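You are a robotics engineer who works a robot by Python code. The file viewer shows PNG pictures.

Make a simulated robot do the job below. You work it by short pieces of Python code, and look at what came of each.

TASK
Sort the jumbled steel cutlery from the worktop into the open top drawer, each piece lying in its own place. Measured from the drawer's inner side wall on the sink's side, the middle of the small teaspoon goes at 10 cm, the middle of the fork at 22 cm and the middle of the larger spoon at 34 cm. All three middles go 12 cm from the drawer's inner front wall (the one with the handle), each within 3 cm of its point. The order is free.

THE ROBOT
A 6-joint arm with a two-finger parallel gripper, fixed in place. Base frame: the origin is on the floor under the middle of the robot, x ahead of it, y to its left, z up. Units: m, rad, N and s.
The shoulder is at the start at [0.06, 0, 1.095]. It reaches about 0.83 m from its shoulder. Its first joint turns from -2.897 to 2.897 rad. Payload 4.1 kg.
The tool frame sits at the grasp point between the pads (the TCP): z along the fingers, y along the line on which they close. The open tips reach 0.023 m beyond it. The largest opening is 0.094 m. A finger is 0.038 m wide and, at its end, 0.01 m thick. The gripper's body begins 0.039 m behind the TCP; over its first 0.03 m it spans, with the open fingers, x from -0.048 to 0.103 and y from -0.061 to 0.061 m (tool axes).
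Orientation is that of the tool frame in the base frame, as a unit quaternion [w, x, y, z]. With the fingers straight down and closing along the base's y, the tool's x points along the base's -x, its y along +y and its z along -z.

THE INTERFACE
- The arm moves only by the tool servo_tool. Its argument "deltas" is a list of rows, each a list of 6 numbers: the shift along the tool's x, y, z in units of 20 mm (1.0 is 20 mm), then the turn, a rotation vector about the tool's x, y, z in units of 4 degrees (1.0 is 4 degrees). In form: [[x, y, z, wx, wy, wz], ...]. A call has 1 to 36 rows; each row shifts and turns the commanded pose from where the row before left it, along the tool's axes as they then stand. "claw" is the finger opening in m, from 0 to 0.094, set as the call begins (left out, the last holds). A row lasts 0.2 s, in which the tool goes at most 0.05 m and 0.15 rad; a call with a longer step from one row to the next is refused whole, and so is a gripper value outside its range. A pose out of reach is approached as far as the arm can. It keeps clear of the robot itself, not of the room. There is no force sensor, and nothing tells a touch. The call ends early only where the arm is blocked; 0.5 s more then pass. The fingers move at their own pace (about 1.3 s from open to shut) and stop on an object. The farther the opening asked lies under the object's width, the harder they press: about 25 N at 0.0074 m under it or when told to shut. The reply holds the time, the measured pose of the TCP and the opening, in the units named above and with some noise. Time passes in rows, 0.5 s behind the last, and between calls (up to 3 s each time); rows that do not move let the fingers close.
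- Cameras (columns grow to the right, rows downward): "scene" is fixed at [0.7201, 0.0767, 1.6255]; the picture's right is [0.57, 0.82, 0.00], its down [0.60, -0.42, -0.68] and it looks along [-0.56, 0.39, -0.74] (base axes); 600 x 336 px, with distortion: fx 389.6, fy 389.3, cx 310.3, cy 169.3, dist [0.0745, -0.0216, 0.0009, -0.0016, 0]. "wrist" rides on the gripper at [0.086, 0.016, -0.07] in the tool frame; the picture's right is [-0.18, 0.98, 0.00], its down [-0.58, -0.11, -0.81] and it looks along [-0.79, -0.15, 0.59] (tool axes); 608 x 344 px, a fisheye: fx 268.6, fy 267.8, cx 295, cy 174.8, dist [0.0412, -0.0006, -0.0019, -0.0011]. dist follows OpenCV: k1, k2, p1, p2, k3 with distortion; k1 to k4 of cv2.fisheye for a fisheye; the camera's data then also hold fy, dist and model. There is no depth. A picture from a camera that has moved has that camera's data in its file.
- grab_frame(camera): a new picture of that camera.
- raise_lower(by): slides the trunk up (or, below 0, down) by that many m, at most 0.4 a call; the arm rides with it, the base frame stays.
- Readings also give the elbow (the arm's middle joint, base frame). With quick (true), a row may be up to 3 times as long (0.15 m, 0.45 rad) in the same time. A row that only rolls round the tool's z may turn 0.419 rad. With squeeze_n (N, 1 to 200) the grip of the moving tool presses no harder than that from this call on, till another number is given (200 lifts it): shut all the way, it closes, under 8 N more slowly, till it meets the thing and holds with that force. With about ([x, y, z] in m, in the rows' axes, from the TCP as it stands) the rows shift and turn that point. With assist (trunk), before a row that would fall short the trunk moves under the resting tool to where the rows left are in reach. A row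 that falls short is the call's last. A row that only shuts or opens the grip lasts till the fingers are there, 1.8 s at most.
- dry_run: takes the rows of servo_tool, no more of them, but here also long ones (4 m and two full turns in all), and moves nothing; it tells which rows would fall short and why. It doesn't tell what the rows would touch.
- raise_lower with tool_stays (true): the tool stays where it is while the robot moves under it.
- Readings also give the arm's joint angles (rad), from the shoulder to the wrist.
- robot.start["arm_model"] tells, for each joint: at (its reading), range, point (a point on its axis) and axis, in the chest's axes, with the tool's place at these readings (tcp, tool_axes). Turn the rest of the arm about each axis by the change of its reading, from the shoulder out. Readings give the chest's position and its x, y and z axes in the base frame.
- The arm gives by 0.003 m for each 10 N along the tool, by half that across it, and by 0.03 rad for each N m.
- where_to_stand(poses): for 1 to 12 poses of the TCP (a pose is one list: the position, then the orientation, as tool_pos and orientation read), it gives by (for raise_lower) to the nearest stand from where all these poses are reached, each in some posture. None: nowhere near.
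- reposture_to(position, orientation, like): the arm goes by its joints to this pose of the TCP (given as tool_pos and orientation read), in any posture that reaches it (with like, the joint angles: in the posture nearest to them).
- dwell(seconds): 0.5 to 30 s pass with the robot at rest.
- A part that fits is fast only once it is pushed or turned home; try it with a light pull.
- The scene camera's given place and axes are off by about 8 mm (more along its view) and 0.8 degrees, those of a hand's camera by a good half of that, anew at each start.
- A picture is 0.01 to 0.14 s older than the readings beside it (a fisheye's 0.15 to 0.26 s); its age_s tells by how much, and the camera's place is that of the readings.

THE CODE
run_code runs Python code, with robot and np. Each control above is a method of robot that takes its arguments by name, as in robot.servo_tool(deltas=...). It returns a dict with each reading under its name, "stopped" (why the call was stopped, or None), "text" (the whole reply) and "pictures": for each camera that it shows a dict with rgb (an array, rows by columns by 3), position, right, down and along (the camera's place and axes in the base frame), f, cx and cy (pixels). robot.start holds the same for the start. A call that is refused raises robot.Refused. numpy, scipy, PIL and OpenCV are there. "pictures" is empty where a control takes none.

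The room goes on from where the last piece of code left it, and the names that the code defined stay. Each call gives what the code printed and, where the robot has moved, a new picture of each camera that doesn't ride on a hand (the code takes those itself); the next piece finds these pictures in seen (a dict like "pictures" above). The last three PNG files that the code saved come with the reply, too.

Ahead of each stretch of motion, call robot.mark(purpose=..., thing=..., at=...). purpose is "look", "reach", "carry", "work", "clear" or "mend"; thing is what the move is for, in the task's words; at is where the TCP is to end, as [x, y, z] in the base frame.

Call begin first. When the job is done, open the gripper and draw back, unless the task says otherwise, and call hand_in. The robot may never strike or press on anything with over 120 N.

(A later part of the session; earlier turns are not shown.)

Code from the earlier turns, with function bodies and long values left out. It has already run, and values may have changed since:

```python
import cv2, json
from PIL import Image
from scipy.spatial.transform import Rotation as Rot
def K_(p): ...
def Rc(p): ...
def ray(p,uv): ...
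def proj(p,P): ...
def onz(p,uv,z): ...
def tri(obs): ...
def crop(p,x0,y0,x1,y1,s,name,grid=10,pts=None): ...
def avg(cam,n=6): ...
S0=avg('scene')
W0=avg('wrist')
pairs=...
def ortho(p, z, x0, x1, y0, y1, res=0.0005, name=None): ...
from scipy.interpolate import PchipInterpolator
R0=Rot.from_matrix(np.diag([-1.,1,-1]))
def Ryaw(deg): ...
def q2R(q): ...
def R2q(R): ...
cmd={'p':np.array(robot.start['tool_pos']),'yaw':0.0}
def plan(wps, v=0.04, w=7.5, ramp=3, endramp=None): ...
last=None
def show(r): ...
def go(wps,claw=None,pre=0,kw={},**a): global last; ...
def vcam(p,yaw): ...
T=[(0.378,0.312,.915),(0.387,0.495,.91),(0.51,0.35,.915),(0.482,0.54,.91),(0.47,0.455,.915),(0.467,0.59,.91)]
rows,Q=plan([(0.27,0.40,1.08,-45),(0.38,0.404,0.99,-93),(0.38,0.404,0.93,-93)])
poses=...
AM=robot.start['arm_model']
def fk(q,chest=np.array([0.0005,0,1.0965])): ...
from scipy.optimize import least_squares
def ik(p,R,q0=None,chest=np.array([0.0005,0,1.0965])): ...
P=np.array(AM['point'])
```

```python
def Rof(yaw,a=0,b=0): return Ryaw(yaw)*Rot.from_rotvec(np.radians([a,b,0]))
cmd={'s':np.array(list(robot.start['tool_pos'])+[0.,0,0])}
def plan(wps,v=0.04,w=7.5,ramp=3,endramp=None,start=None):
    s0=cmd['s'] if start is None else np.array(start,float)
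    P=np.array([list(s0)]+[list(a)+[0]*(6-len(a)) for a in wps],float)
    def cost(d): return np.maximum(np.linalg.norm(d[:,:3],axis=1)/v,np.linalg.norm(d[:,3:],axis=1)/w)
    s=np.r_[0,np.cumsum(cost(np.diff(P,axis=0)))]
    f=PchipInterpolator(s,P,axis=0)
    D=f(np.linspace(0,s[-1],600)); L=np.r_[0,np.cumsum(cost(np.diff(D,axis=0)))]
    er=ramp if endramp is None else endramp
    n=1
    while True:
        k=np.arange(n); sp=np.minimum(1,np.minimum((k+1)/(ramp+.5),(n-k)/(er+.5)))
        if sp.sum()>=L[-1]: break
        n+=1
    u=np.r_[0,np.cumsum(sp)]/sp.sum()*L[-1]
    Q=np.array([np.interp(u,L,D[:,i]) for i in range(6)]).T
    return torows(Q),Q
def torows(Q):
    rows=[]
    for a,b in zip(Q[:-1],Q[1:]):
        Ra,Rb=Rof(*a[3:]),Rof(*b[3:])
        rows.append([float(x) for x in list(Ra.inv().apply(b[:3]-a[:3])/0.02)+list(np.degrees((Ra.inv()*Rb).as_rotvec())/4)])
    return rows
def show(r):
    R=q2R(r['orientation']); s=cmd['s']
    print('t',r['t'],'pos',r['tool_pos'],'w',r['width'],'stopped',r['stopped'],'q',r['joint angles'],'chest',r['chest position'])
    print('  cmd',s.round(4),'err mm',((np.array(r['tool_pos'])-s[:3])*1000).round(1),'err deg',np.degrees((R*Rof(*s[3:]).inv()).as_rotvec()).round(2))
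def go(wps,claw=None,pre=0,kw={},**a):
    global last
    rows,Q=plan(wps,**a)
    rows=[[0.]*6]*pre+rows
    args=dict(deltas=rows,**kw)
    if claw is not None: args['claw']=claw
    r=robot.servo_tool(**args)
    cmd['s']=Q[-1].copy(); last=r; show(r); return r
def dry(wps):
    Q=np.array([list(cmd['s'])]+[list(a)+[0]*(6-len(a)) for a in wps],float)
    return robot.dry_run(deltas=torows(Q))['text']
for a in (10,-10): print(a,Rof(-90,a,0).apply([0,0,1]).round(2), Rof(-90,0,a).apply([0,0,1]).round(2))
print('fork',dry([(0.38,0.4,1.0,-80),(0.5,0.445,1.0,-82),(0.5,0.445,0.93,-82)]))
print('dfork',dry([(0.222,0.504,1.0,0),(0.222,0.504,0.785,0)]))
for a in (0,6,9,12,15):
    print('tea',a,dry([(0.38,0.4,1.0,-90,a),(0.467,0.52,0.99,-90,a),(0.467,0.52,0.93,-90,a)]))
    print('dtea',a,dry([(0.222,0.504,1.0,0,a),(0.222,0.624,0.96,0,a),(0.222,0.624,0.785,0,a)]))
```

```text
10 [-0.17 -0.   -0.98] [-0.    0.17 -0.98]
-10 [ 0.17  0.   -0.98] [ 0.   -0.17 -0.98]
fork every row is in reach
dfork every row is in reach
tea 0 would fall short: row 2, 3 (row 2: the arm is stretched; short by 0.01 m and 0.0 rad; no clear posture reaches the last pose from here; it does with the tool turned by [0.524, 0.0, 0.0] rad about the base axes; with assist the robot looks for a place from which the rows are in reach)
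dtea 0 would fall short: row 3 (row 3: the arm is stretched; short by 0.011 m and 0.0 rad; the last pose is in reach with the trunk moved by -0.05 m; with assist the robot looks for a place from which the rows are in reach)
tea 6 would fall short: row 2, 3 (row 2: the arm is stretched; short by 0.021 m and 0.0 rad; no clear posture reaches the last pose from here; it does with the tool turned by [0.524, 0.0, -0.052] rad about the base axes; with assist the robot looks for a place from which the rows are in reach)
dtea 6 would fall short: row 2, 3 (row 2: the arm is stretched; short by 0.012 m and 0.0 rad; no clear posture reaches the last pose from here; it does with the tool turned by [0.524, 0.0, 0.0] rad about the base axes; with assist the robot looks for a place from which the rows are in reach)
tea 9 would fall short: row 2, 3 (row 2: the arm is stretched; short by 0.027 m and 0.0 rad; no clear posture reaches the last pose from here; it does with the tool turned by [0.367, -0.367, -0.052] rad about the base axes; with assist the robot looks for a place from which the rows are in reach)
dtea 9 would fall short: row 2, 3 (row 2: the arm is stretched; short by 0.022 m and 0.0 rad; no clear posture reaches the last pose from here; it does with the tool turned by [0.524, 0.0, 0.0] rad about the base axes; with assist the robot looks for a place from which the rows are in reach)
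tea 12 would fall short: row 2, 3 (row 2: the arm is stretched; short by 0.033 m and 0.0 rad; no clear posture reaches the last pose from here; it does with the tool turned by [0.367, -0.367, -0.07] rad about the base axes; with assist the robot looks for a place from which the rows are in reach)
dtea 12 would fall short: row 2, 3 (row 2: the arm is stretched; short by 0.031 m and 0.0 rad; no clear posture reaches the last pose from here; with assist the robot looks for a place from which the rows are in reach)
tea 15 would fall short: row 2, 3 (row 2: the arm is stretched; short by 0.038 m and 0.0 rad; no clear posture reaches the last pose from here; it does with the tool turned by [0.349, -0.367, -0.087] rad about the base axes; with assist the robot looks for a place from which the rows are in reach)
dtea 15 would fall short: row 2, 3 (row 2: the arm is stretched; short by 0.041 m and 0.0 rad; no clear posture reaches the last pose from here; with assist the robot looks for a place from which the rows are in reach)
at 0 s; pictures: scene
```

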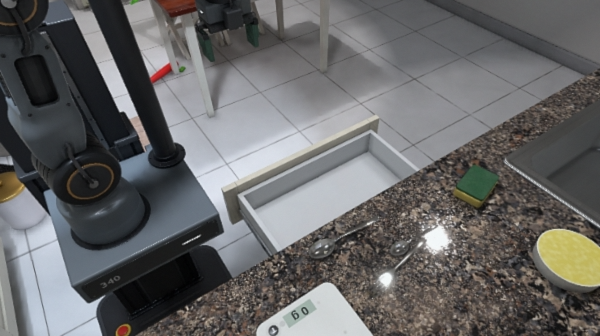

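```python
for a,b in ((-6,0),(-9,0),(-12,0),(-6,4),(-8,5),(0,8)):
    print('tea',a,b,dry([(0.38,0.4,1.0,-90,a,b),(0.467,0.52,0.99,-90,a,b),(0.467,0.52,0.93,-90,a,b)])[:110], ik(np.array([0.467,0.52,0.93]),Rof(-90,a,b))[0].round(2))
    print('dtea',a,b,dry([(0.222,0.504,1.0,0,a,b),(0.222,0.624,0.96,0,a,b),(0.222,0.624,0.785,0,a,b)])[:110], ik(np.array([0.222,0.624,0.785]),Rof(0,a,b))[0].round(2))
```

```text
tea -6 0 every row is in reach [-0.93  1.32  0.    0.45 -0.09  1.31  2.52]
dtea -6 0 every row is in reach [-1.31  1.47  0.    0.6   0.03  0.97  1.29]
tea -9 0 every row is in reach [-0.94  1.26  0.    0.57 -0.14  1.22  2.55]
dtea -9 0 every row is in reach [-1.31  1.41  0.    0.72  0.05  0.85  1.27]
tea -12 0 every row is in reach [-0.95  1.22  0.    0.65 -0.19  1.15  2.59]
dtea -12 0 every row is in reach [-1.3   1.37  0.    0.82  0.08  0.75  1.25]
tea -6 4 every row is in reach [-0.92  1.23  0.    0.64 -0.04  1.16  2.5 ]
dtea -6 4 every row is in reach [-1.29  1.5   0.    0.55  0.11  1.02  1.24]
tea -8 5 every row is in reach [-0.92  1.18  0.    0.72 -0.07  1.08  2.52]
dtea -8 5 every row is in reach [-1.28  1.46  0.    0.63  0.15  0.95  1.2 ]
tea 0 8 every row is in reach [-0.88  1.24  0.    0.61  0.1   1.18  2.42]
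dtea 0 8 would fall short: row 3 (row 3: the arm is stretched; short by 0.075 m and 0.0 rad; the last pose is in reach  [-1.28  1.66  0.    0.22  0.14  1.27  1.24]
at 0 s; pictures: scene
```

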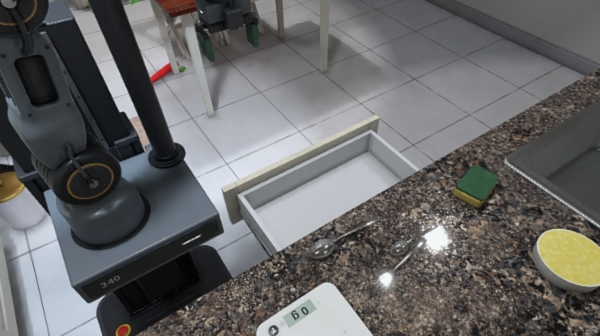

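```python
robot.mark(purpose='reach',thing='larger spoon',at=[0.38,0.404,0.933])
r=go([(0.26,0.394,1.07,-38)],claw=0.036,endramp=2)
W1=avg('wrist',4); S1=avg('scene',4); r1=r
print({k:v for k,v in W1.items() if k!='rgb'})
crop(W1,0,0,608,344,2.5,'a.png',grid=50)
crop(W1,380,20,560,200,7,'b.png')
_=ortho(W1,0.908,0.30,0.62,0.2,0.75,0.0004,'c.png')
```

```text
t 2.5 pos [0.2611, 0.3935, 1.0681] w 0.0364 stopped None q [-1.101, 0.316, 0.0, 1.772, -0.002, 1.058, 1.763] chest [0.0005, 0.0001, 1.0965]
  cmd [  0.26    0.394   1.07  -38.      0.      0.   ] err mm [ 1.1 -0.5 -1.9] err deg [-0.22  0.07  0.08]
{'position': array([0.2007, 0.459 , 1.1388]), 'right': array([ 0.7488,  0.6629, -0.0022]), 'down': array([ 0.3916, -0.4396,  0.8083]), 'along': array([ 0.5348, -0.6061, -0.5887]), 'f': 268.6, 'cx': 295.0, 'cy': 174.8, 'fy': 267.8, 'dist': array([ 0.0412, -0.0006, -0.0019, -0.0011]), 'model': 'fisheye', 'age_s': 0.209}
at 2 s; pictures: scene, a.png, b.png, c.png
```

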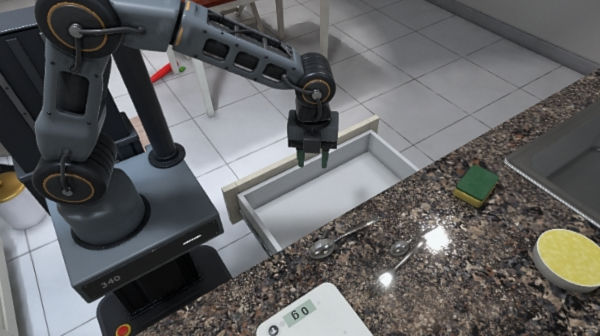

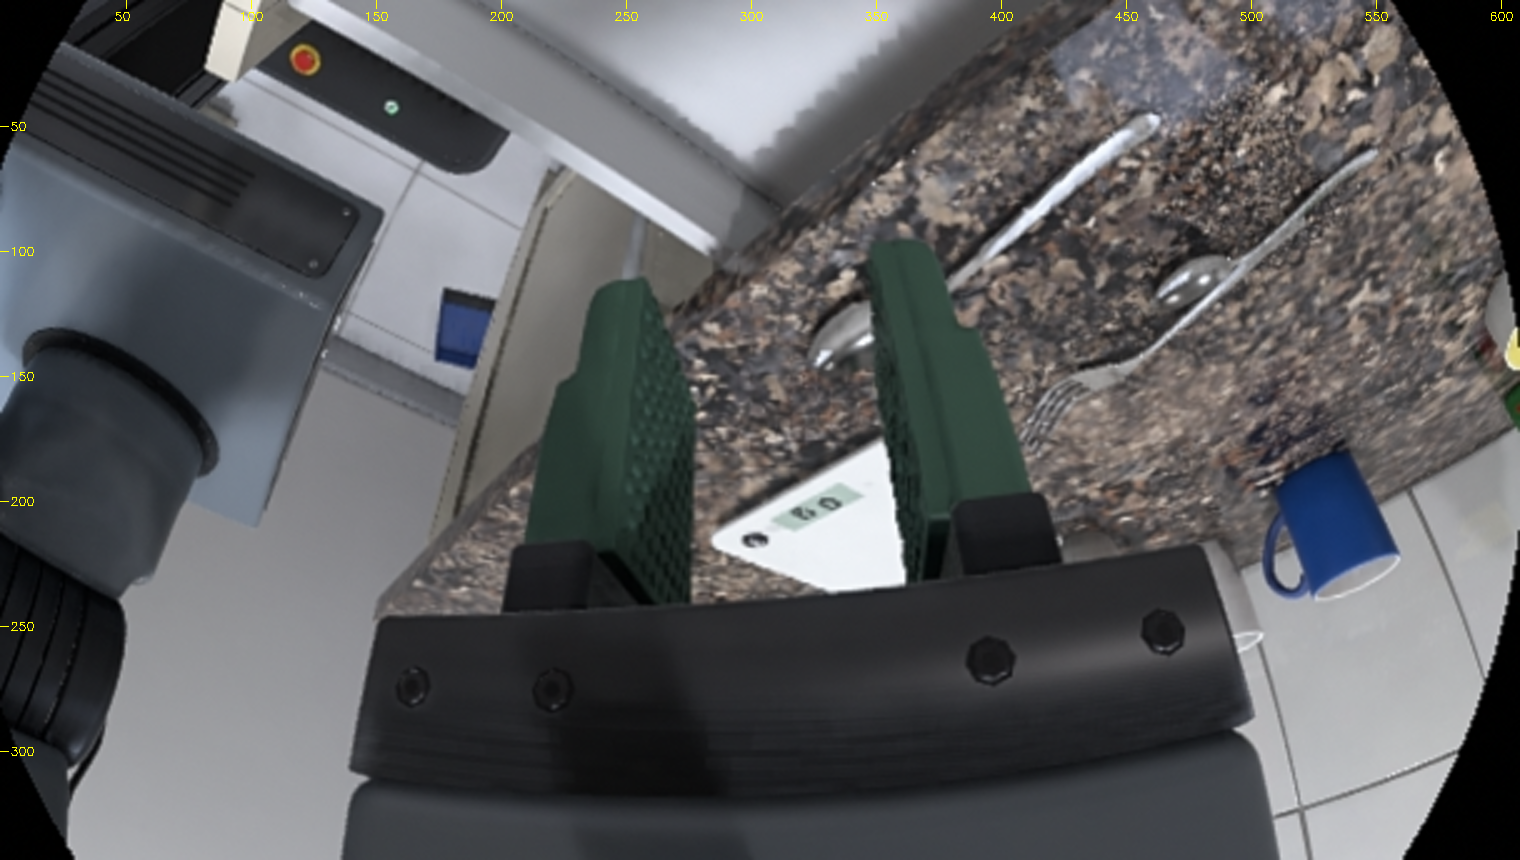

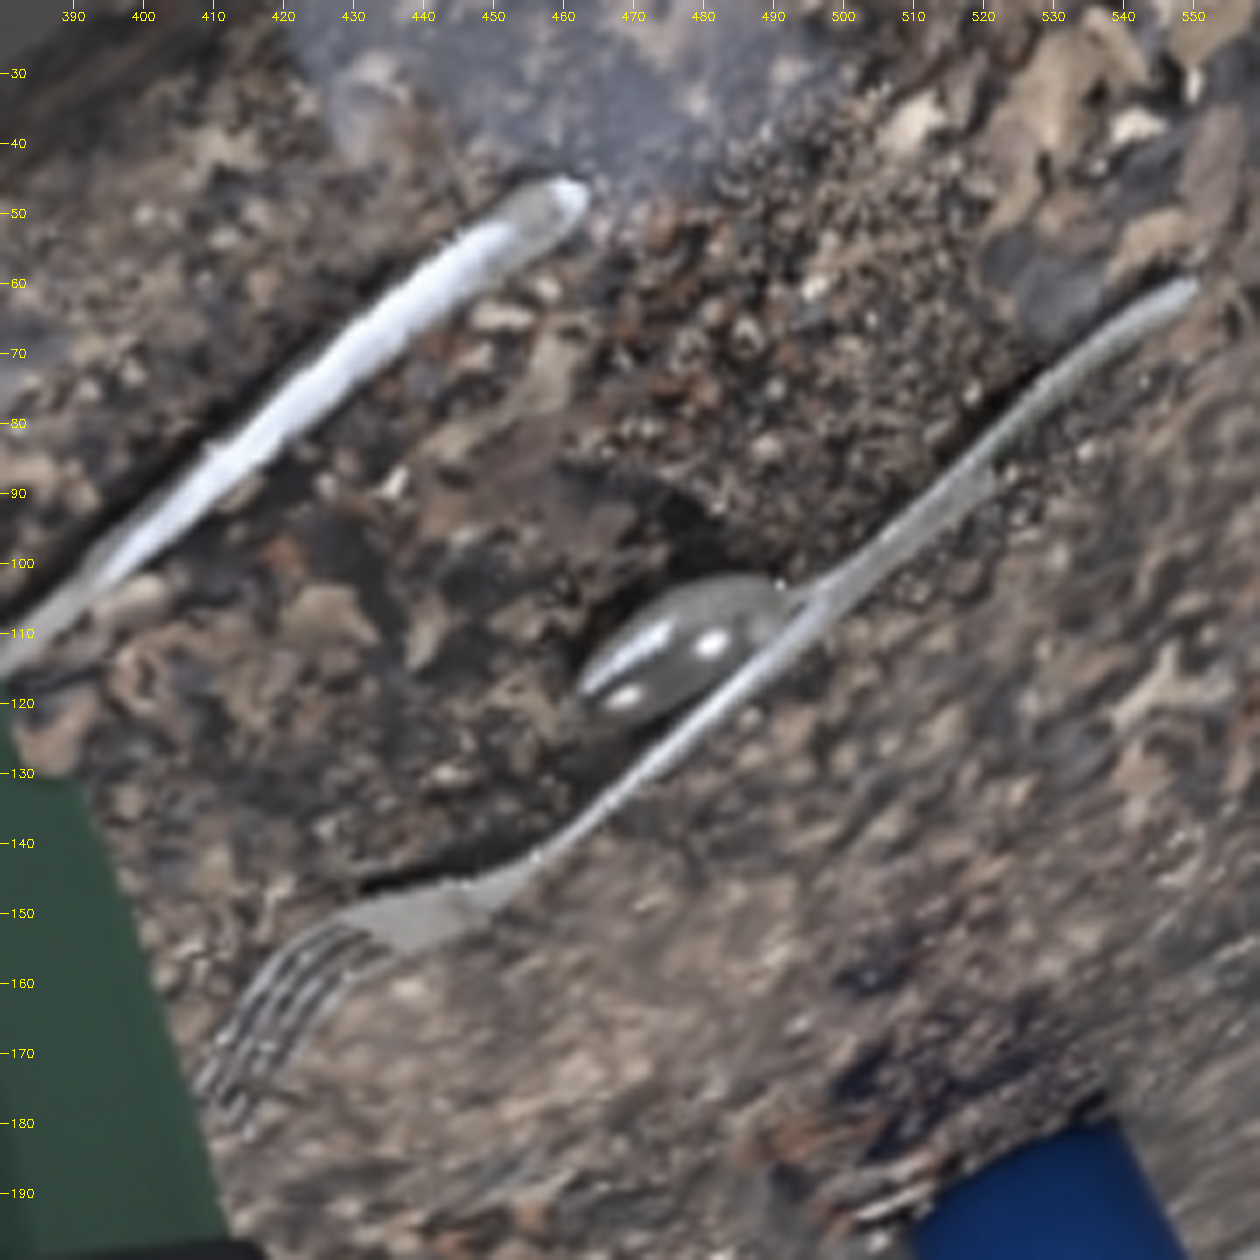

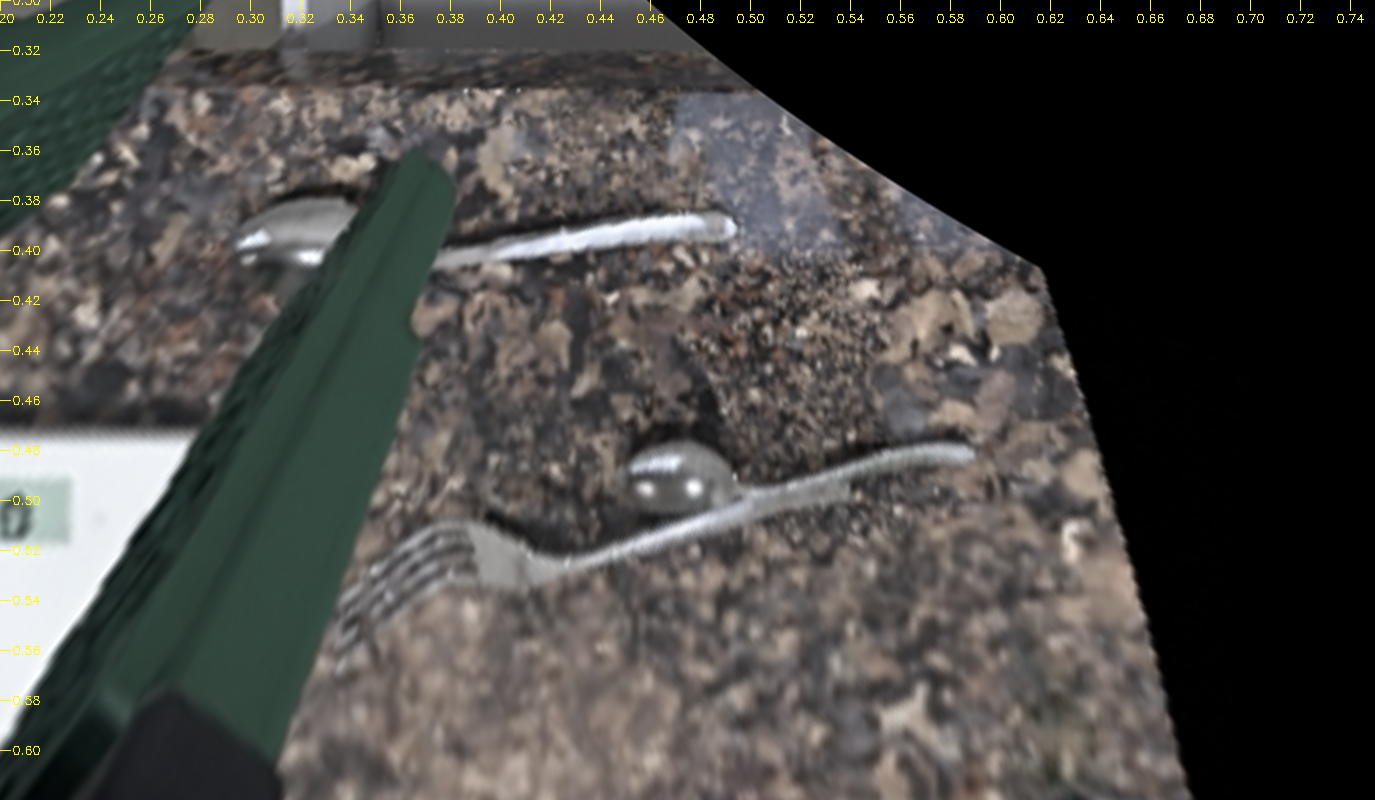

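```python
views={'S':S0,'W0':W0,'W1':W1}
MNT_p=np.array([0.086,0.016,-0.07])
def toolR(p):
    # tool rotation implied by a wrist picture's axes
    Rm=q2R(robot.start['orientation']).inv().as_matrix()@Rc(W0)
    return Rc(p)@Rm.T
def corr(p,x,extra=None):
    q=dict(p)
    if p['model']=='fisheye':
        Rt=toolR(p); dp=Rt@x[6:9]; dR=Rot.from_rotvec(Rt@x[9:12]).as_matrix()
    else:
        dp=x[0:3]; dR=Rot.from_rotvec(x[3:6]).as_matrix()
    if extra is not None:
        dp=dp+extra[:3]; dR=Rot.from_rotvec(extra[3:]).as_matrix()@dR
    R=dR@Rc(p); q['position']=np.array(p['position'])+dp; q['right'],q['down'],q['along']=R.T
    return q
X=np.zeros(13); X[12]=0.908; EX={}
def C(n): return corr(views[n],X,EX.get(n))
def valid_mask(p):
    im=p['rgb'].astype(int); m=np.ones(im.shape[:2],np.uint8)
    if p['model']=='fisheye':
        g=((im[...,1]-im[...,0])>8)&((im[...,1]-im[...,2])>3)
        g=cv2.morphologyEx(g.astype(np.uint8),cv2.MORPH_OPEN,np.ones((3,3)))
        g=cv2.morphologyEx(g,cv2.MORPH_CLOSE,np.ones((11,11)))
        m[cv2.dilate(g,np.ones((5,5)))>0]=0; m[205:]=0
        vv,uu=np.mgrid[:344,:608]; m[np.hypot(uu-295,vv-175)>300]=0
    m[:2]=0;m[-2:]=0;m[:,:2]=0;m[:,-2:]=0
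    return m
def match(a,b,box=(0.34,0.62,0.1,0.72),res=0.0007,half=20,srch=16,step=20,thr=0.6,blur=1.5):
    pa,pb=C(a),C(b); z=X[12]; out=[]
    def prep(p):
        g=cv2.cvtColor(ortho(p,z,*box,res),cv2.COLOR_RGB2GRAY).astype(np.float32)
        g=cv2.GaussianBlur(g,(0,0),blur)-cv2.GaussianBlur(g,(0,0),10)
        q=dict(p); q['rgb']=valid_mask(p)*255
        return g,ortho(q,z,*box,res)>200
    A,mA=prep(pa); B,mB=prep(pb)
    for i in range(half+srch,A.shape[0]-half-srch,step):
        for j in range(half+srch,A.shape[1]-half-srch,step):
            if not(mA[i-half:i+half+1,j-half:j+half+1].all() and mB[i-half:i+half+1,j-half:j+half+1].all()): continue
            c=cv2.matchTemplate(B[i-half-srch:i+half+srch+1,j-half-srch:j+half+srch+1],A[i-half:i+half+1,j-half:j+half+1],cv2.TM_CCOEFF_NORMED)
            u,v=np.unravel_index(c.argmax(),c.shape)
            if c.max()<thr or min(u,v)==0 or max(u,v)==2*srch: continue
            du=.5*(c[u-1,v]-c[u+1,v])/(c[u-1,v]-2*c[u,v]+c[u+1,v]); dv=.5*(c[u,v-1]-c[u,v+1])/(c[u,v-1]-2*c[u,v]+c[u,v+1])
            Pa=[box[0]+i*res,box[2]+j*res,z]; Pb=[box[0]+(i+u+du-srch)*res,box[2]+(j+v+dv-srch)*res,z]
            out.append(np.r_[proj(pa,Pa)[0],proj(pb,Pb)[0],Pa[:2],np.array(Pb[:2])-Pa[:2]])
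    return np.array(out).reshape(-1,8)
M={}
for a,b in (('S','W0'),('S','W1'),('W0','W1')):
    m=match(a,b,box=(0.325,0.62,0.1,0.72)); M[(a,b)]=m; print(a,b,len(m),np.median(m[:,6:],0).round(4),m[:,6:].std(0).round(4))
PT=[[('S',pairs[k][0]),('W0',pairs[k][1])] for k in ('frontLo','frontLi','frontRo','frontRi','seamLo','seamLi')]
EXTRA=[]
def solve():
    global X,EX
    wn=[n for n in views if views[n]['model']=='fisheye']
    def f(v):
        x=v[:13]; ex={n:v[13+6*i:19+6*i] for i,n in enumerate(wn)}
        c={n:corr(views[n],x,ex.get(n)) for n in views}
        r=[x[:3]/0.006,x[3:6]/0.009,x[6:9]/0.003,x[9:12]/0.005]
        for n in wn: r+= [ex[n][:3]/0.0005,ex[n][3:]/0.0015]
        for (a,b),m in M.items():
            if len(m)==0: continue
            d=(onz(c[a],m[:,:2],x[12])-onz(c[b],m[:,2:4],x[12]))[:,:2].ravel()/0.0008
            r.append(np.sign(d)*np.sqrt(np.log1p(d*d))*min(1,np.sqrt(40/len(m))))
        for obs in PT:
            P,_=tri([(c[n],uv) for n,uv in obs])
            for n,uv in obs: r.append((proj(c[n],P)[0]-uv)/0.6)
        for g in EXTRA: r.append(g(c,x))
        return np.concatenate(r)
    v0=np.r_[X,np.concatenate([EX.get(n,np.zeros(6)) for n in wn])]
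    s=least_squares(f,v0,x_scale=0.003); X=s.x[:13]; EX={n:s.x[13+6*i:19+6*i] for i,n in enumerate(wn)}
    sd=np.sqrt(np.diag(np.linalg.inv(s.jac.T@s.jac)))
    print('scene',(X[:3]*1e3).round(1),np.degrees(X[3:6]).round(2),'wrist',(X[6:9]*1e3).round(1),np.degrees(X[9:12]).round(2),'z',X[12].round(4),'sd',(sd[:13]*1e3).round(1),'cost',round(s.cost,1))
    for (a,b),m in M.items():
        if len(m): 
            d=(onz(C(a),m[:,:2],X[12])-onz(C(b),m[:,2:4],X[12]))[:,:2]; print(' ',a,b,len(m),'med abs mm',(np.median(abs(d),0)*1e3).round(2))
    for n in wn: print(' ',n,(EX[n][:3]*1e3).round(1),np.degrees(EX[n][3:]).round(2))
solve()
crop(W1,215,80,420,250,7,'a.png')
crop(S1,275,100,350,180,12,'b.png',grid=5)
```

```text
S W0 193 [ 0.0014 -0.0031] [0.0025 0.0028]
S W1 186 [ 0.0078 -0.0035] [0.0026 0.0026]
W0 W1 203 [ 0.0069 -0.0021] [0.0021 0.002 ]
scene [ 9.4 -9.3  5.9] [0.04 0.58 0.27] wrist [ 0.3 -6.3  1.5] [-0.36 -0.32  0.13] z 0.9133 sd [3.3 2.7 3.3 2.1 2.6 3.8 2.  2.1 2.7 1.4 1.5 3.6 3.2] cost 58.2
  S W0 193 med abs mm [0.26 0.19]
  S W1 186 med abs mm [0.16 0.18]
  W0 W1 203 med abs mm [0.48 0.26]
  W0 [0.3 0.  0. ] [ 0.03 -0.09 -0.06]
  W1 [-0.4  0.  -0. ] [0.04 0.05 0.05]
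at 2 s; pictures: a.png, b.png
```

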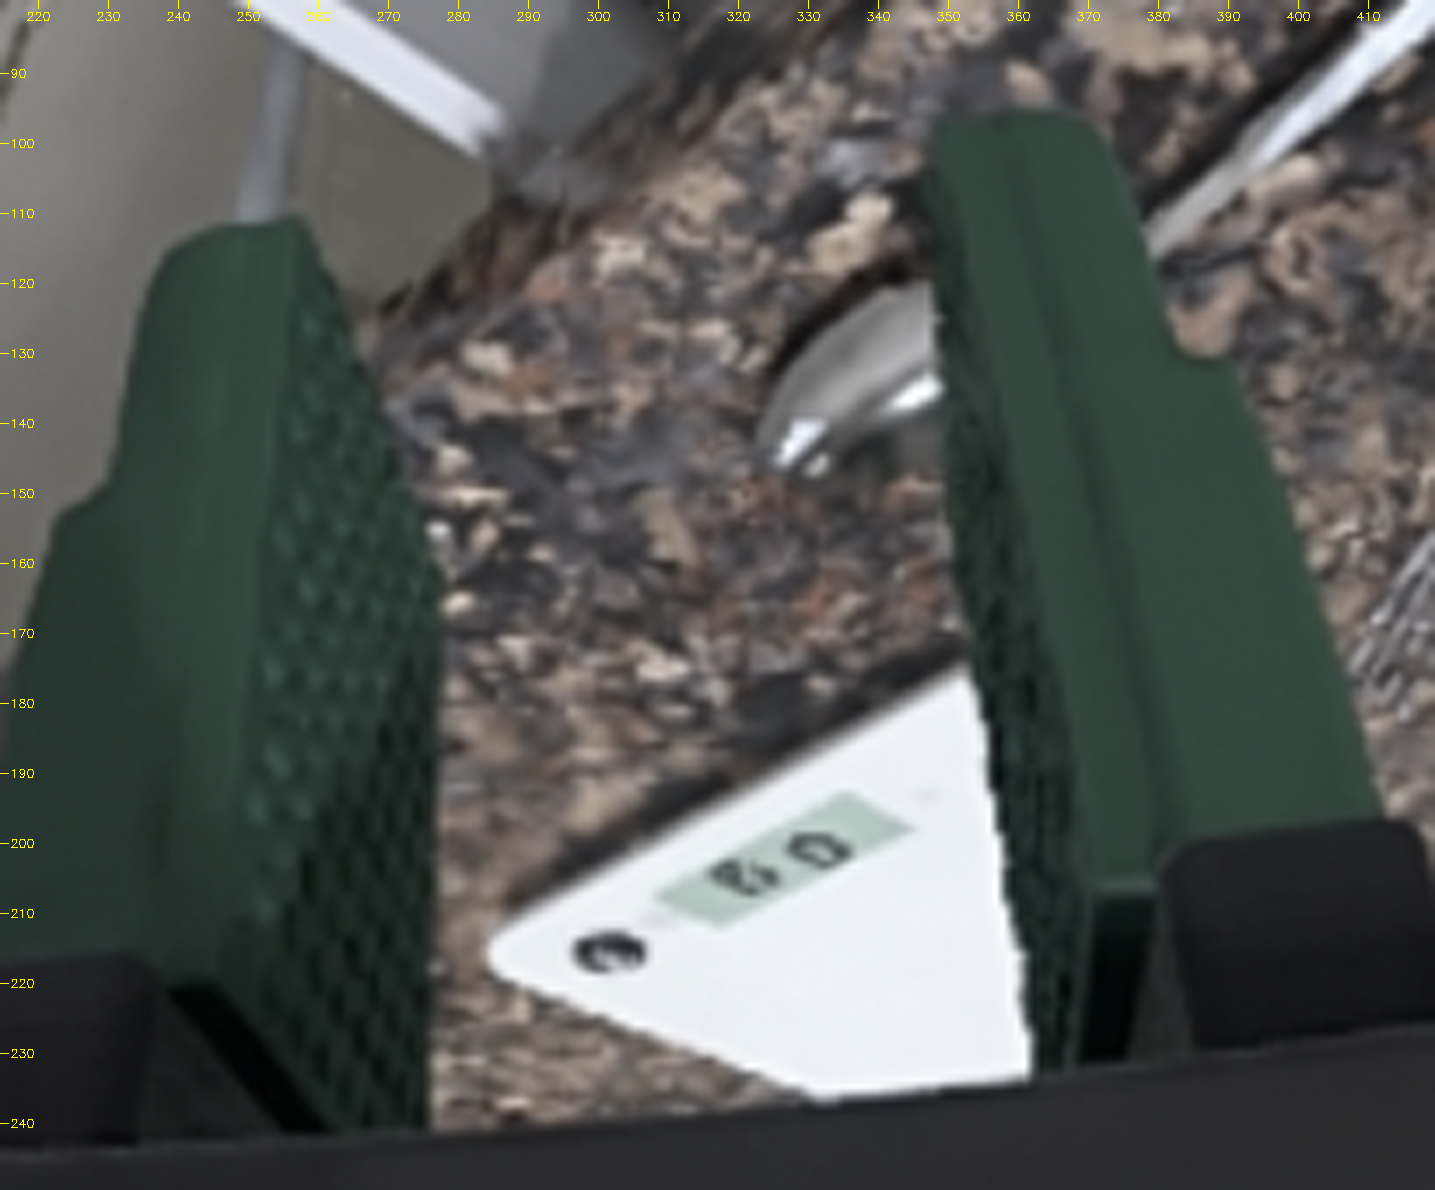

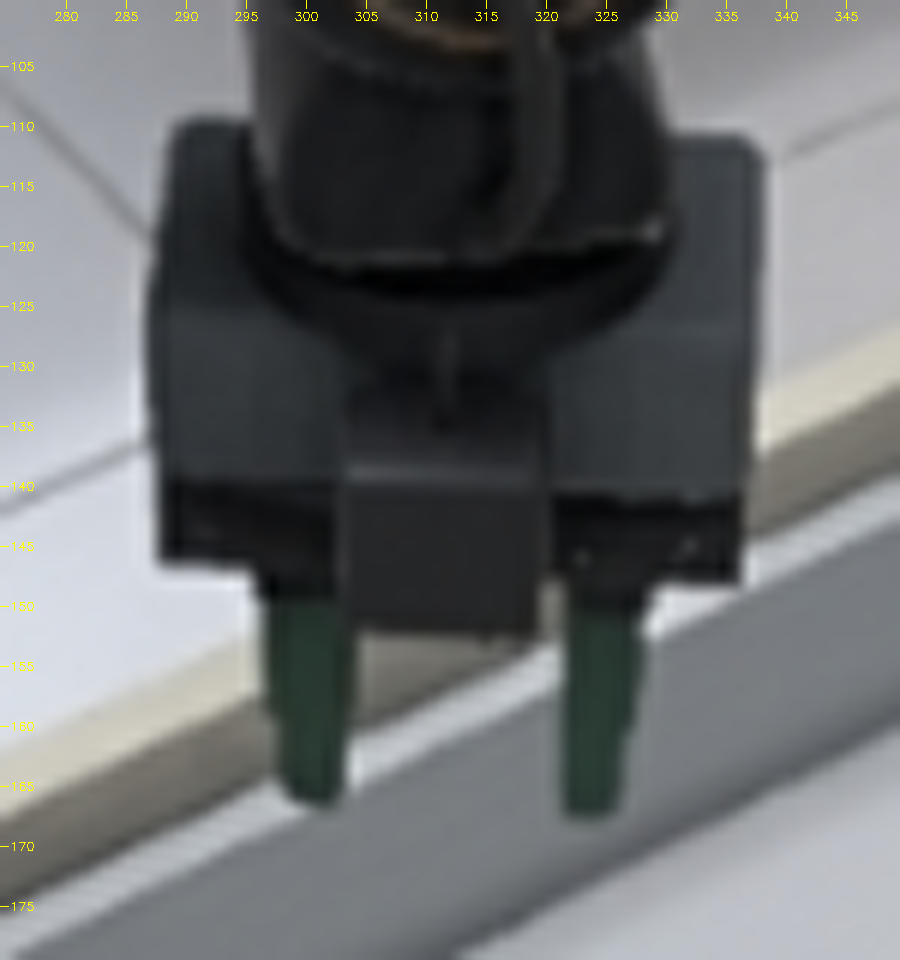

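```python
Rs=q2R(robot.start['orientation'])
CAMP=Rs.inv().apply(W0['position']-np.array(robot.start['tool_pos'])); print(CAMP)
CAMP=np.array([0.086,0.016,-0.07])
def toolpose(p):
    Rt=toolR(p); return np.array(p['position'])-Rt@CAMP,Rt
def tips(p,w):
    o,Rt=toolpose(p); return np.array([o+Rt@np.array([sx*0.019,sy*w/2,0.023]) for sx in (1,-1) for sy in (-1,1)])
print(toolpose(W0)[0],toolpose(W1)[0])
for n,w in (('W0',0.094),('W1',0.036)):
    print(n,proj(views[n],tips(views[n],w)).round(1).tolist(),proj(C(n),tips(views[n],w)).round(1).tolist())
    print(' S',proj(S0,tips(views[n],w)).round(1).tolist(),proj(C('S'),tips(views[n],w)).round(1).tolist())
crop(W0,160,80,450,200,5,'a.png',pts=proj(C('W0'),tips(W0,.094)))
crop(W1,215,80,420,200,7,'b.png',pts=proj(C('W1'),tips(W1,.036)))
crop(S0,190,25,270,70,16,'c.png',grid=5,pts=proj(C('S'),tips(W0,.094)))
```

```text
[ 0.08656043  0.0151     -0.06987326]
[-0.00736017  0.3628      1.20687214] [0.25884809 0.39308793 1.06932772]
W0 [[188.4, 113.1], [397.0, 81.6], [219.1, 162.9], [390.6, 142.2]] [[198.2, 111.9], [410.9, 80.1], [228.2, 162.7], [402.1, 140.7]]
 S [[201.4, 50.0], [241.2, 37.4], [209.3, 58.2], [249.6, 44.9]] [[207.5, 53.3], [246.2, 40.9], [215.2, 61.3], [254.5, 48.2]]
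W1 [[246.3, 101.4], [329.1, 88.7], [268.5, 156.4], [335.8, 148.3]] [[259.4, 101.5], [343.8, 88.9], [279.5, 157.1], [347.7, 148.6]]
 S [[300.5, 153.3], [317.7, 154.0], [299.2, 166.4], [316.9, 167.1]] [[304.5, 154.3], [321.3, 155.0], [303.2, 167.1], [320.6, 167.8]]
at 2 s; pictures: a.png, b.png, c.png
```

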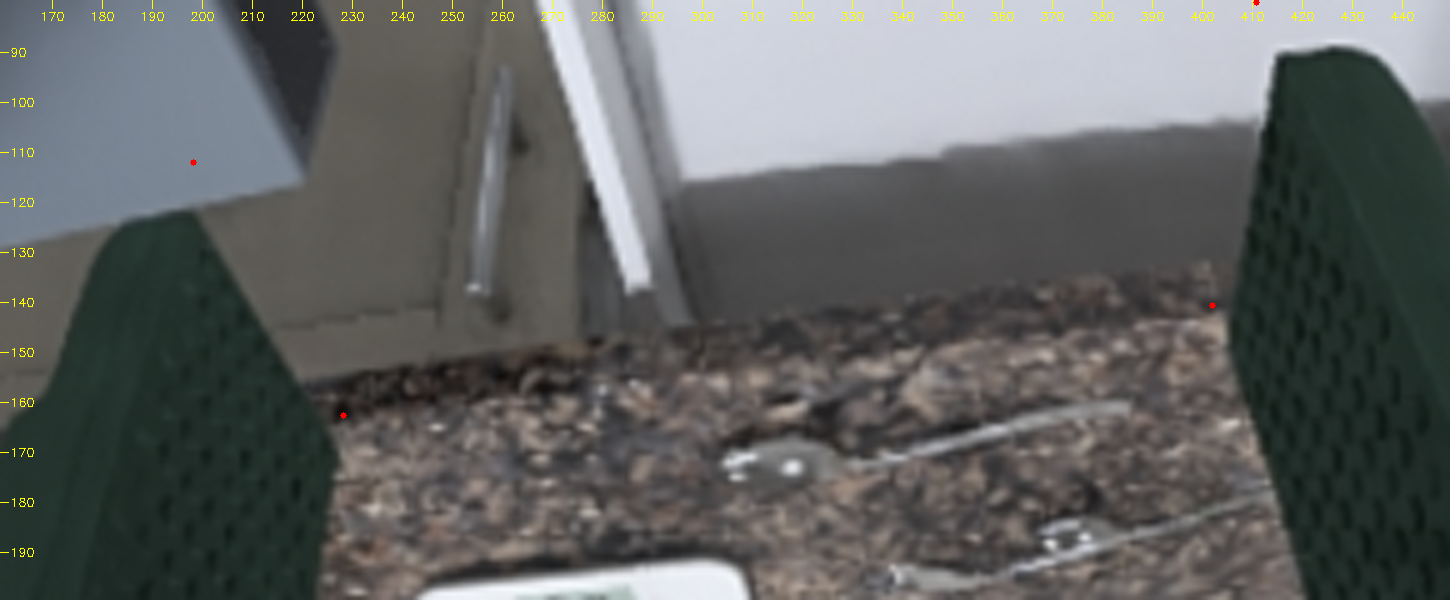

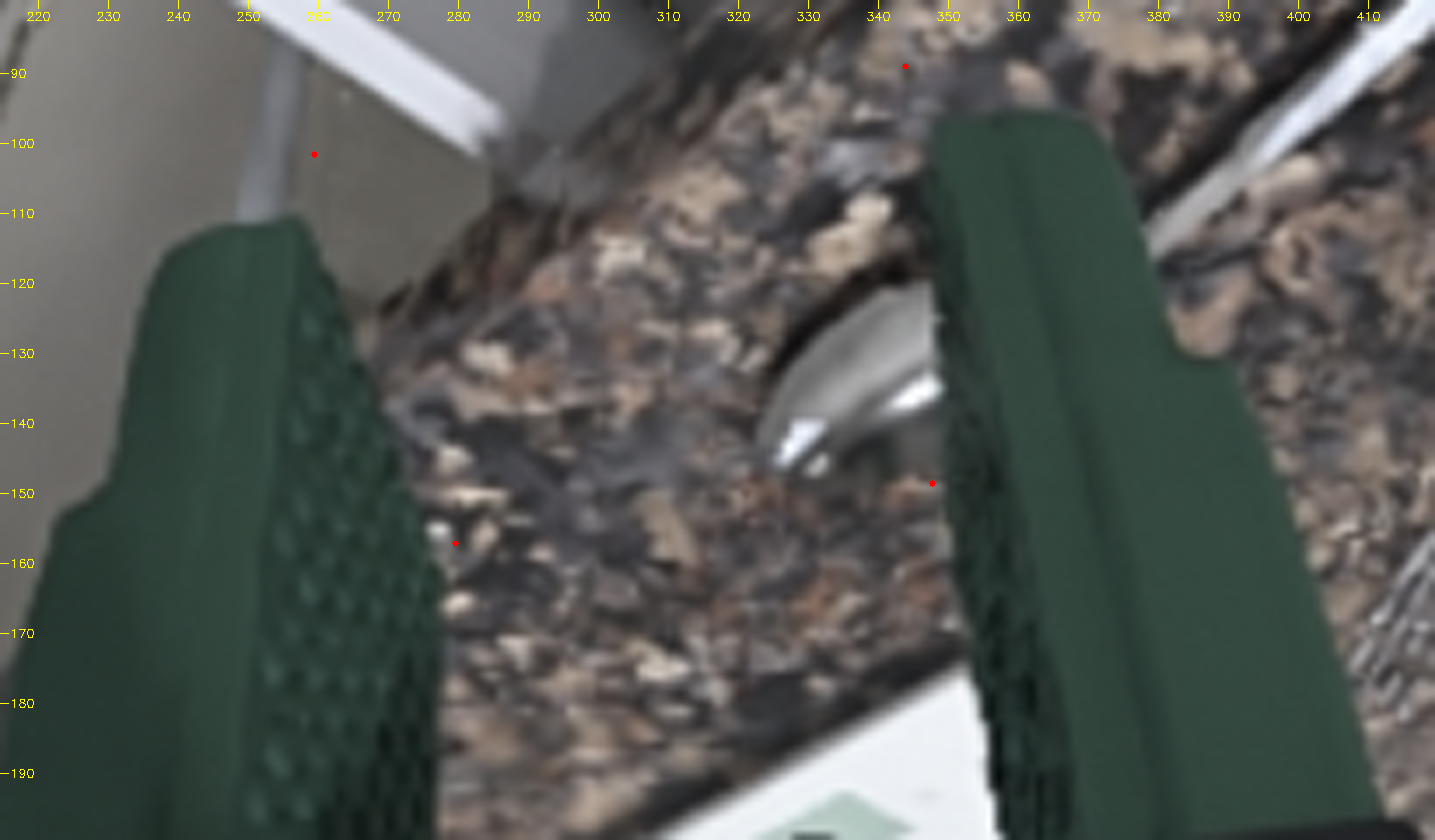

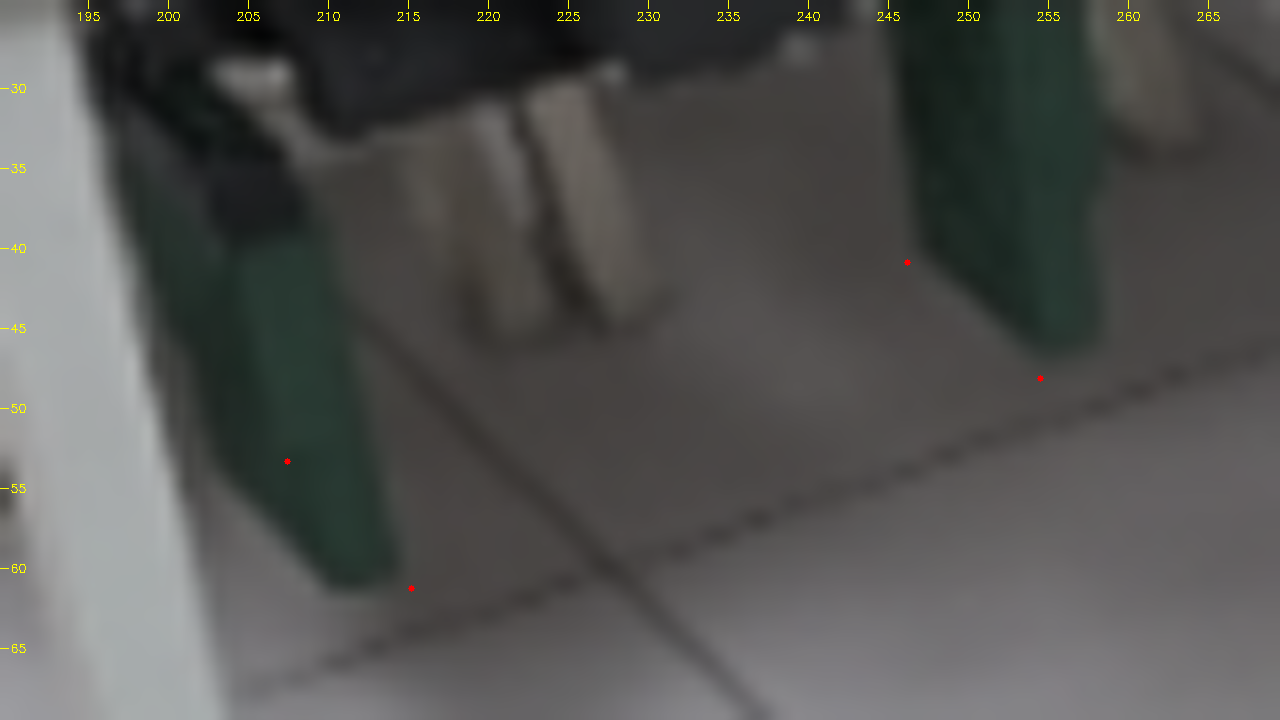

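```python
CAMP=np.array([0.0863,0.0155,-0.07])
def tipres(c,x):
    r=[]
    for n,w,obs in (('W0',0.094,[(198.3,121.3),(414.5,90),(227,168.5),(405,147)]),('W1',0.036,[(257.5,110),(347,96),(278,162.5),(350,154)])):
        o,Rt=toolpose(views[n]); o=o+EX.get(n,np.zeros(6))[:3]*0
        P=np.array([o+Rt@np.array([sx*0.0182,sy*(w/2+0.0008),0.0225]) for sx in (1,-1) for sy in (-1,1)])
        r.append((proj(corr(views[n],x),P)-np.array(obs)).ravel()/2.0)
    for n,w,obs in (('W0',0.094,[(214.3,60.5),(254.7,47)]),('W1',0.036,[(303,167.1),(321.4,167.8)])):
        o,Rt=toolpose(views[n])
        P=np.array([o+Rt@np.array([-0.0182,sy*(w/2+0.0008),0.0225]) for sy in (-1,1)])
        r.append((proj(c['S'],P)-np.array(obs)).ravel()/0.6)
    return np.concatenate(r)
EXTRA=[tipres]
solve()
for a,b in (('S','W0'),('S','W1'),('W0','W1')):
    M[(a,b)]=match(a,b,box=(0.325,0.66,0.05,0.72),srch=6)
solve(); print(tipres({n:C(n) for n in views},X).round(1))
def T3(**k): 
    P,r=tri([(C(n),uv) for n,uv in k.items()]); return P.round(4),[a.tolist() for a in r]
print('spoon tip',T3(S=(309,254),W0=(304,173),W1=(324,147.5)))
print('spoon end',T3(S=(378,218.5),W0=(385.5,160.5),W1=(463,46)))
print('tea tip',T3(S=(390,251.5),W0=(367.5,187),W1=(461.5,122)))
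for k in ('frontLo','frontLi','frontRo','frontRi'): print(k,T3(S=pairs[k][0],W0=pairs[k][1]))
_=ortho(C('S'),X[12],0.32,0.58,0.28,0.62,0.00025,'a.png')
_=ortho(C('W1'),X[12],0.32,0.58,0.28,0.62,0.00025,'b.png')
```

```text
scene [ 8.  -7.5  4.4] [0.01 0.54 0.31] wrist [ 1.9 -6.1  3.7] [-0.39 -0.32  0.07] z 0.9112 sd [2.2 2.1 1.8 1.9 2.4 2.7 0.6 0.4 0.6 1.3 1.5 2.6 0.8] cost 60.2
  S W0 193 med abs mm [0.27 0.2 ]
  S W1 186 med abs mm [0.17 0.17]
  W0 W1 203 med abs mm [0.5  0.29]
  W0 [0.4 0.2 0. ] [ 0.04 -0.1  -0.05]
  W1 [-0.6 -0.   0. ] [0.03 0.06 0.04]
scene [ 8.2 -7.3  4.6] [-0.    0.54  0.31] wrist [ 2.  -6.1  3.7] [-0.39 -0.33  0.06] z 0.9112 sd [2.2 2.1 1.8 1.9 2.2 2.7 0.6 0.4 0.6 1.3 1.4 2.5 0.8] cost 47.9
  S W0 198 med abs mm [0.26 0.18]
  S W1 237 med abs mm [0.15 0.13]
  W0 W1 219 med abs mm [0.51 0.26]
  W0 [ 0.4  0.1 -0. ] [ 0.04 -0.11 -0.06]
  W1 [-0.6 -0.1  0.1] [0.03 0.07 0.05]
[ 0.  -0.1 -0.1  0.   0.1  0.  -0.2 -0.1  0.5 -0.1 -0.   0.4  0.1 -0.3
 -0.  -0.5  0.4  0.1 -0.1  0.3 -0.2 -0.7 -0.5 -0.6]
spoon tip (array([0.3767, 0.3044, 0.9243]), [[0.5, -0.5], [-1.4, 0.5], [1.0, -1.7]])
spoon end (array([0.3831, 0.4898, 0.9097]), [[0.9, -0.6], [-0.6, -0.3], [-0.8, 0.3]])
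tea tip (array([0.466 , 0.4471, 0.9226]), [[0.9, -0.7], [-1.4, 0.3], [0.5, -1.5]])
frontLo (array([0.0685, 0.2427, 0.8763]), [[-0.1, 0.0], [0.2, 0.0]])
frontLi (array([0.0853, 0.2423, 0.8774]), [[-0.1, 0.0], [0.2, 0.0]])
frontRo (array([0.0688, 0.7586, 0.8751]), [[-0.1, 0.1], [0.2, 0.1]])
frontRi (array([0.0857, 0.7589, 0.8742]), [[0.3, -0.5], [-0.8, -0.3]])
at 2 s; pictures: a.png, b.png
```

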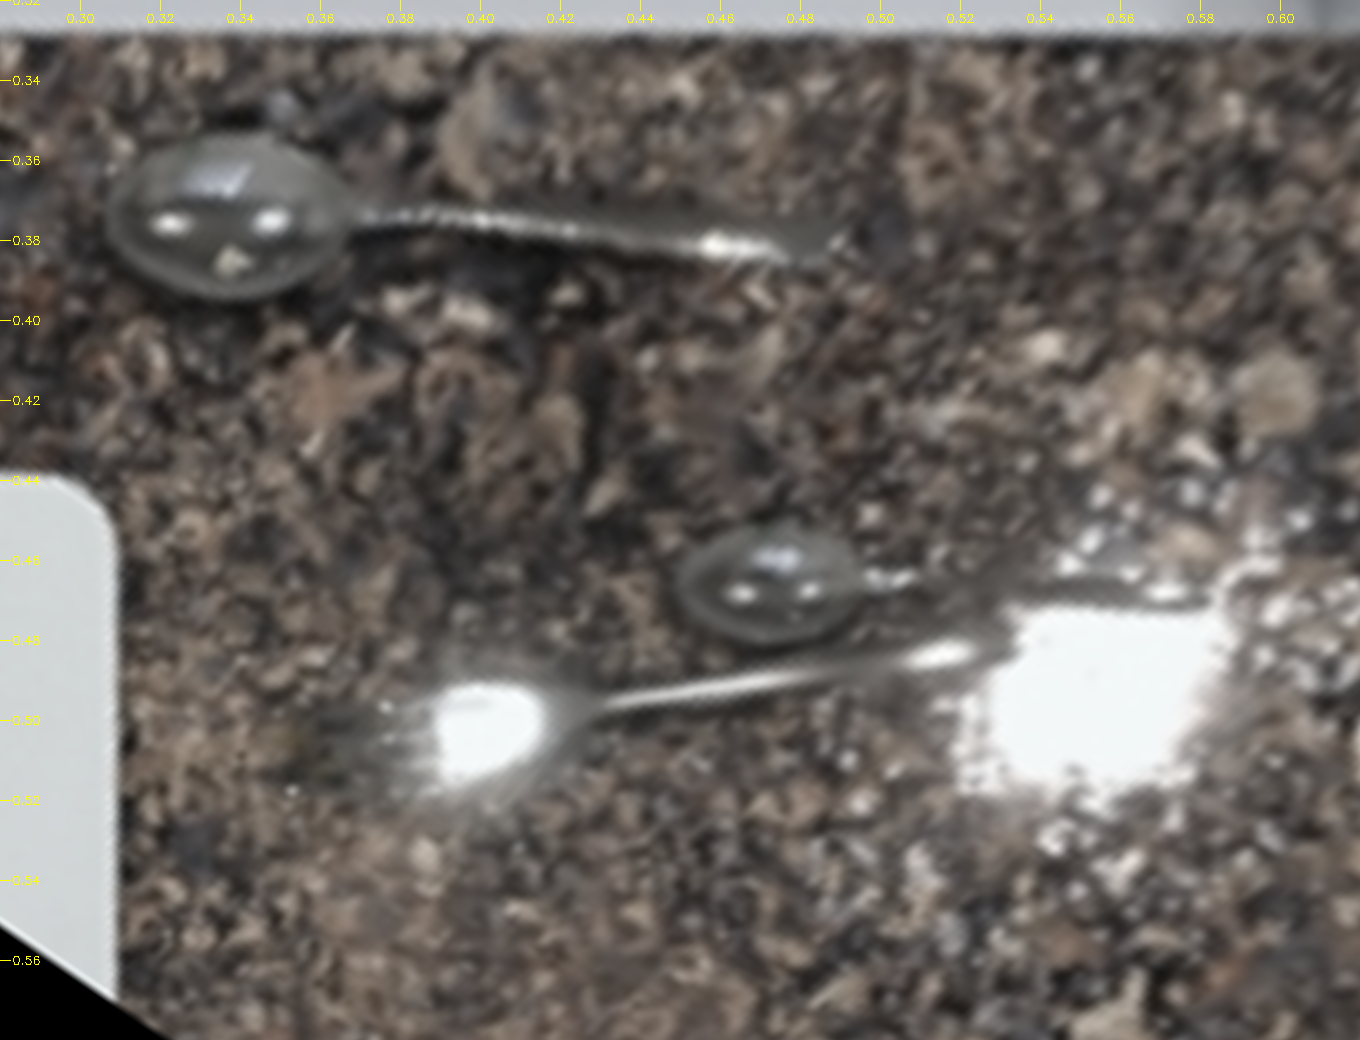

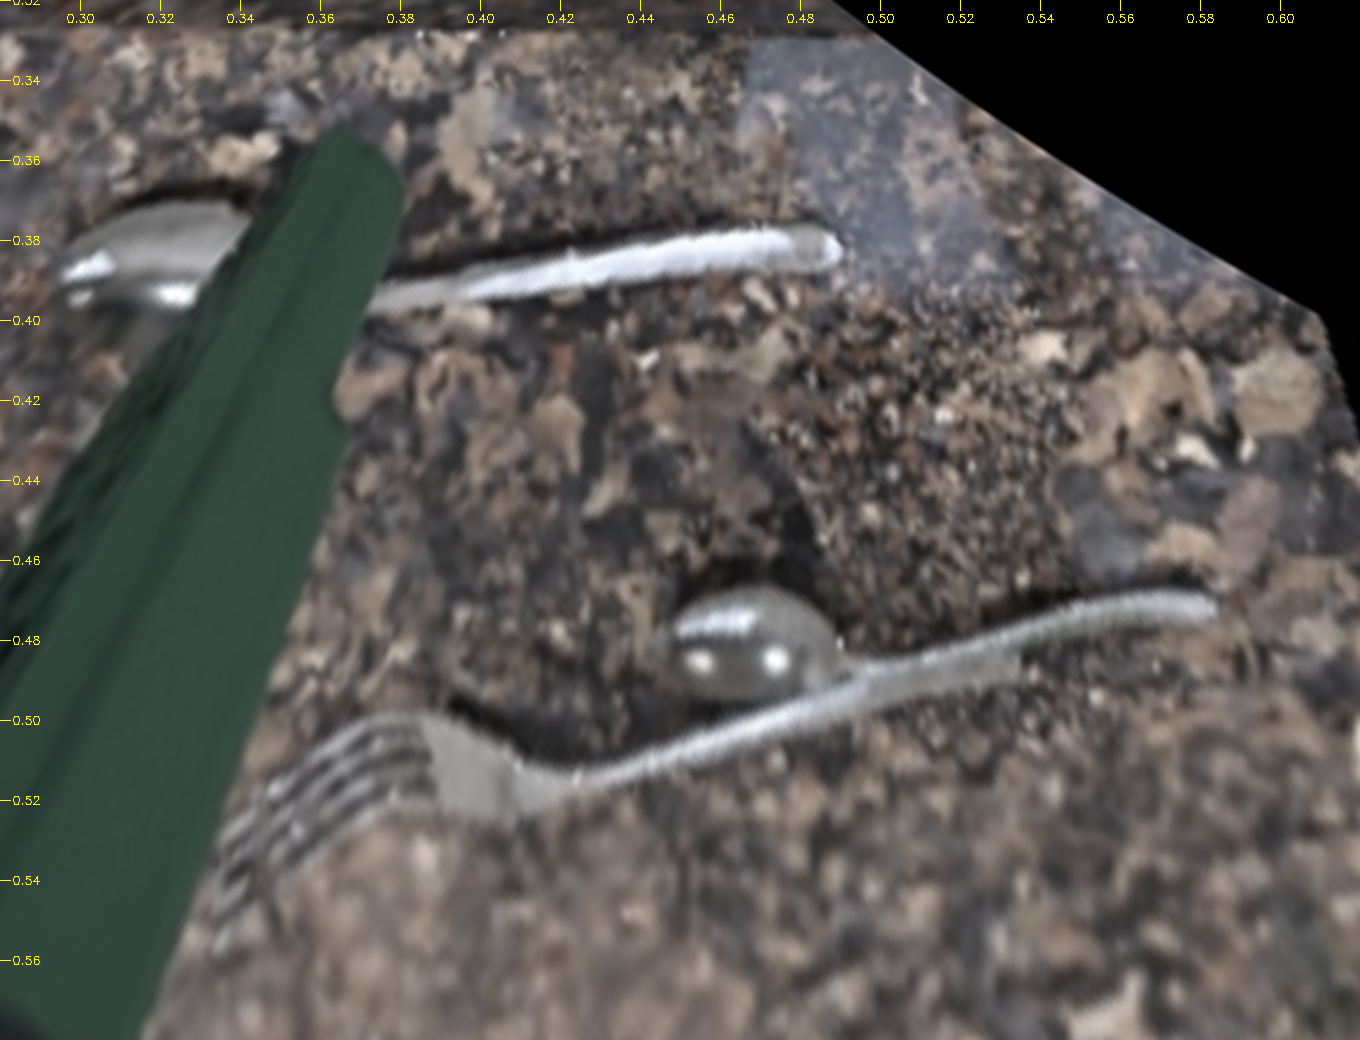

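```python
robot.mark(purpose='reach',thing='larger spoon',at=[0.380,0.398,0.937])
r=go([(0.355,0.398,1.02,-80),(0.380,0.398,0.975,-91.5)],ramp=2)
W2=avg('wrist',4); S2=avg('scene',4); views['W2']=W2
print(toolpose(W2)[0])
for a in ('S','W1'):
    m=match(a,'W2',box=(0.325,0.62,0.1,0.6),srch=8); M[(a,'W2')]=m; print(a,len(m),np.median(m[:,6:],0).round(4))
solve()
crop(W2,0,0,608,344,2.5,'a.png',grid=50)
_=ortho(C('W2'),X[12]+0.012,0.32,0.58,0.28,0.62,0.00025,'b.png')
crop(S2,280,130,440,280,8,'c.png')
```

```text
t 4.9 pos [0.3795, 0.3989, 0.9732] w 0.0364 stopped None q [-0.892, 0.656, 0.0, 1.545, 0.002, 0.944, 2.487] chest [0.0005, 0.0, 1.0965]
  cmd [  0.38    0.398   0.975 -91.5     0.      0.   ] err mm [-0.5  0.9 -1.8] err deg [-0.16  0.16  0.04]
[0.38096677 0.39750315 0.97495384]
S 49 [ 0.0014 -0.0012]
W1 39 [ 0.0009 -0.0011]
scene [ 8.8 -6.7  4.5] [-0.07  0.6   0.32] wrist [ 1.7 -6.1  4.1] [-0.41 -0.37  0.16] z 0.9117 sd [1.9 1.8 1.6 1.7 2.  2.3 0.5 0.4 0.5 1.1 1.3 2.2 0.6] cost 65.4
  S W0 198 med abs mm [0.28 0.19]
  S W1 237 med abs mm [0.13 0.16]
  W0 W1 219 med abs mm [0.49 0.27]
  S W2 49 med abs mm [0.1  0.08]
  W1 W2 39 med abs mm [0.12 0.18]
  W0 [0.5 0.2 0. ] [ 0.01 -0.11 -0.01]
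  W1 [-0.6 -0.3  0.3] [0.02 0.05 0.1 ]
  W2 [-0.1  0.2 -0.4] [ 0.01 -0.03 -0.12]
at 5 s; pictures: scene, a.png, b.png, c.png
```

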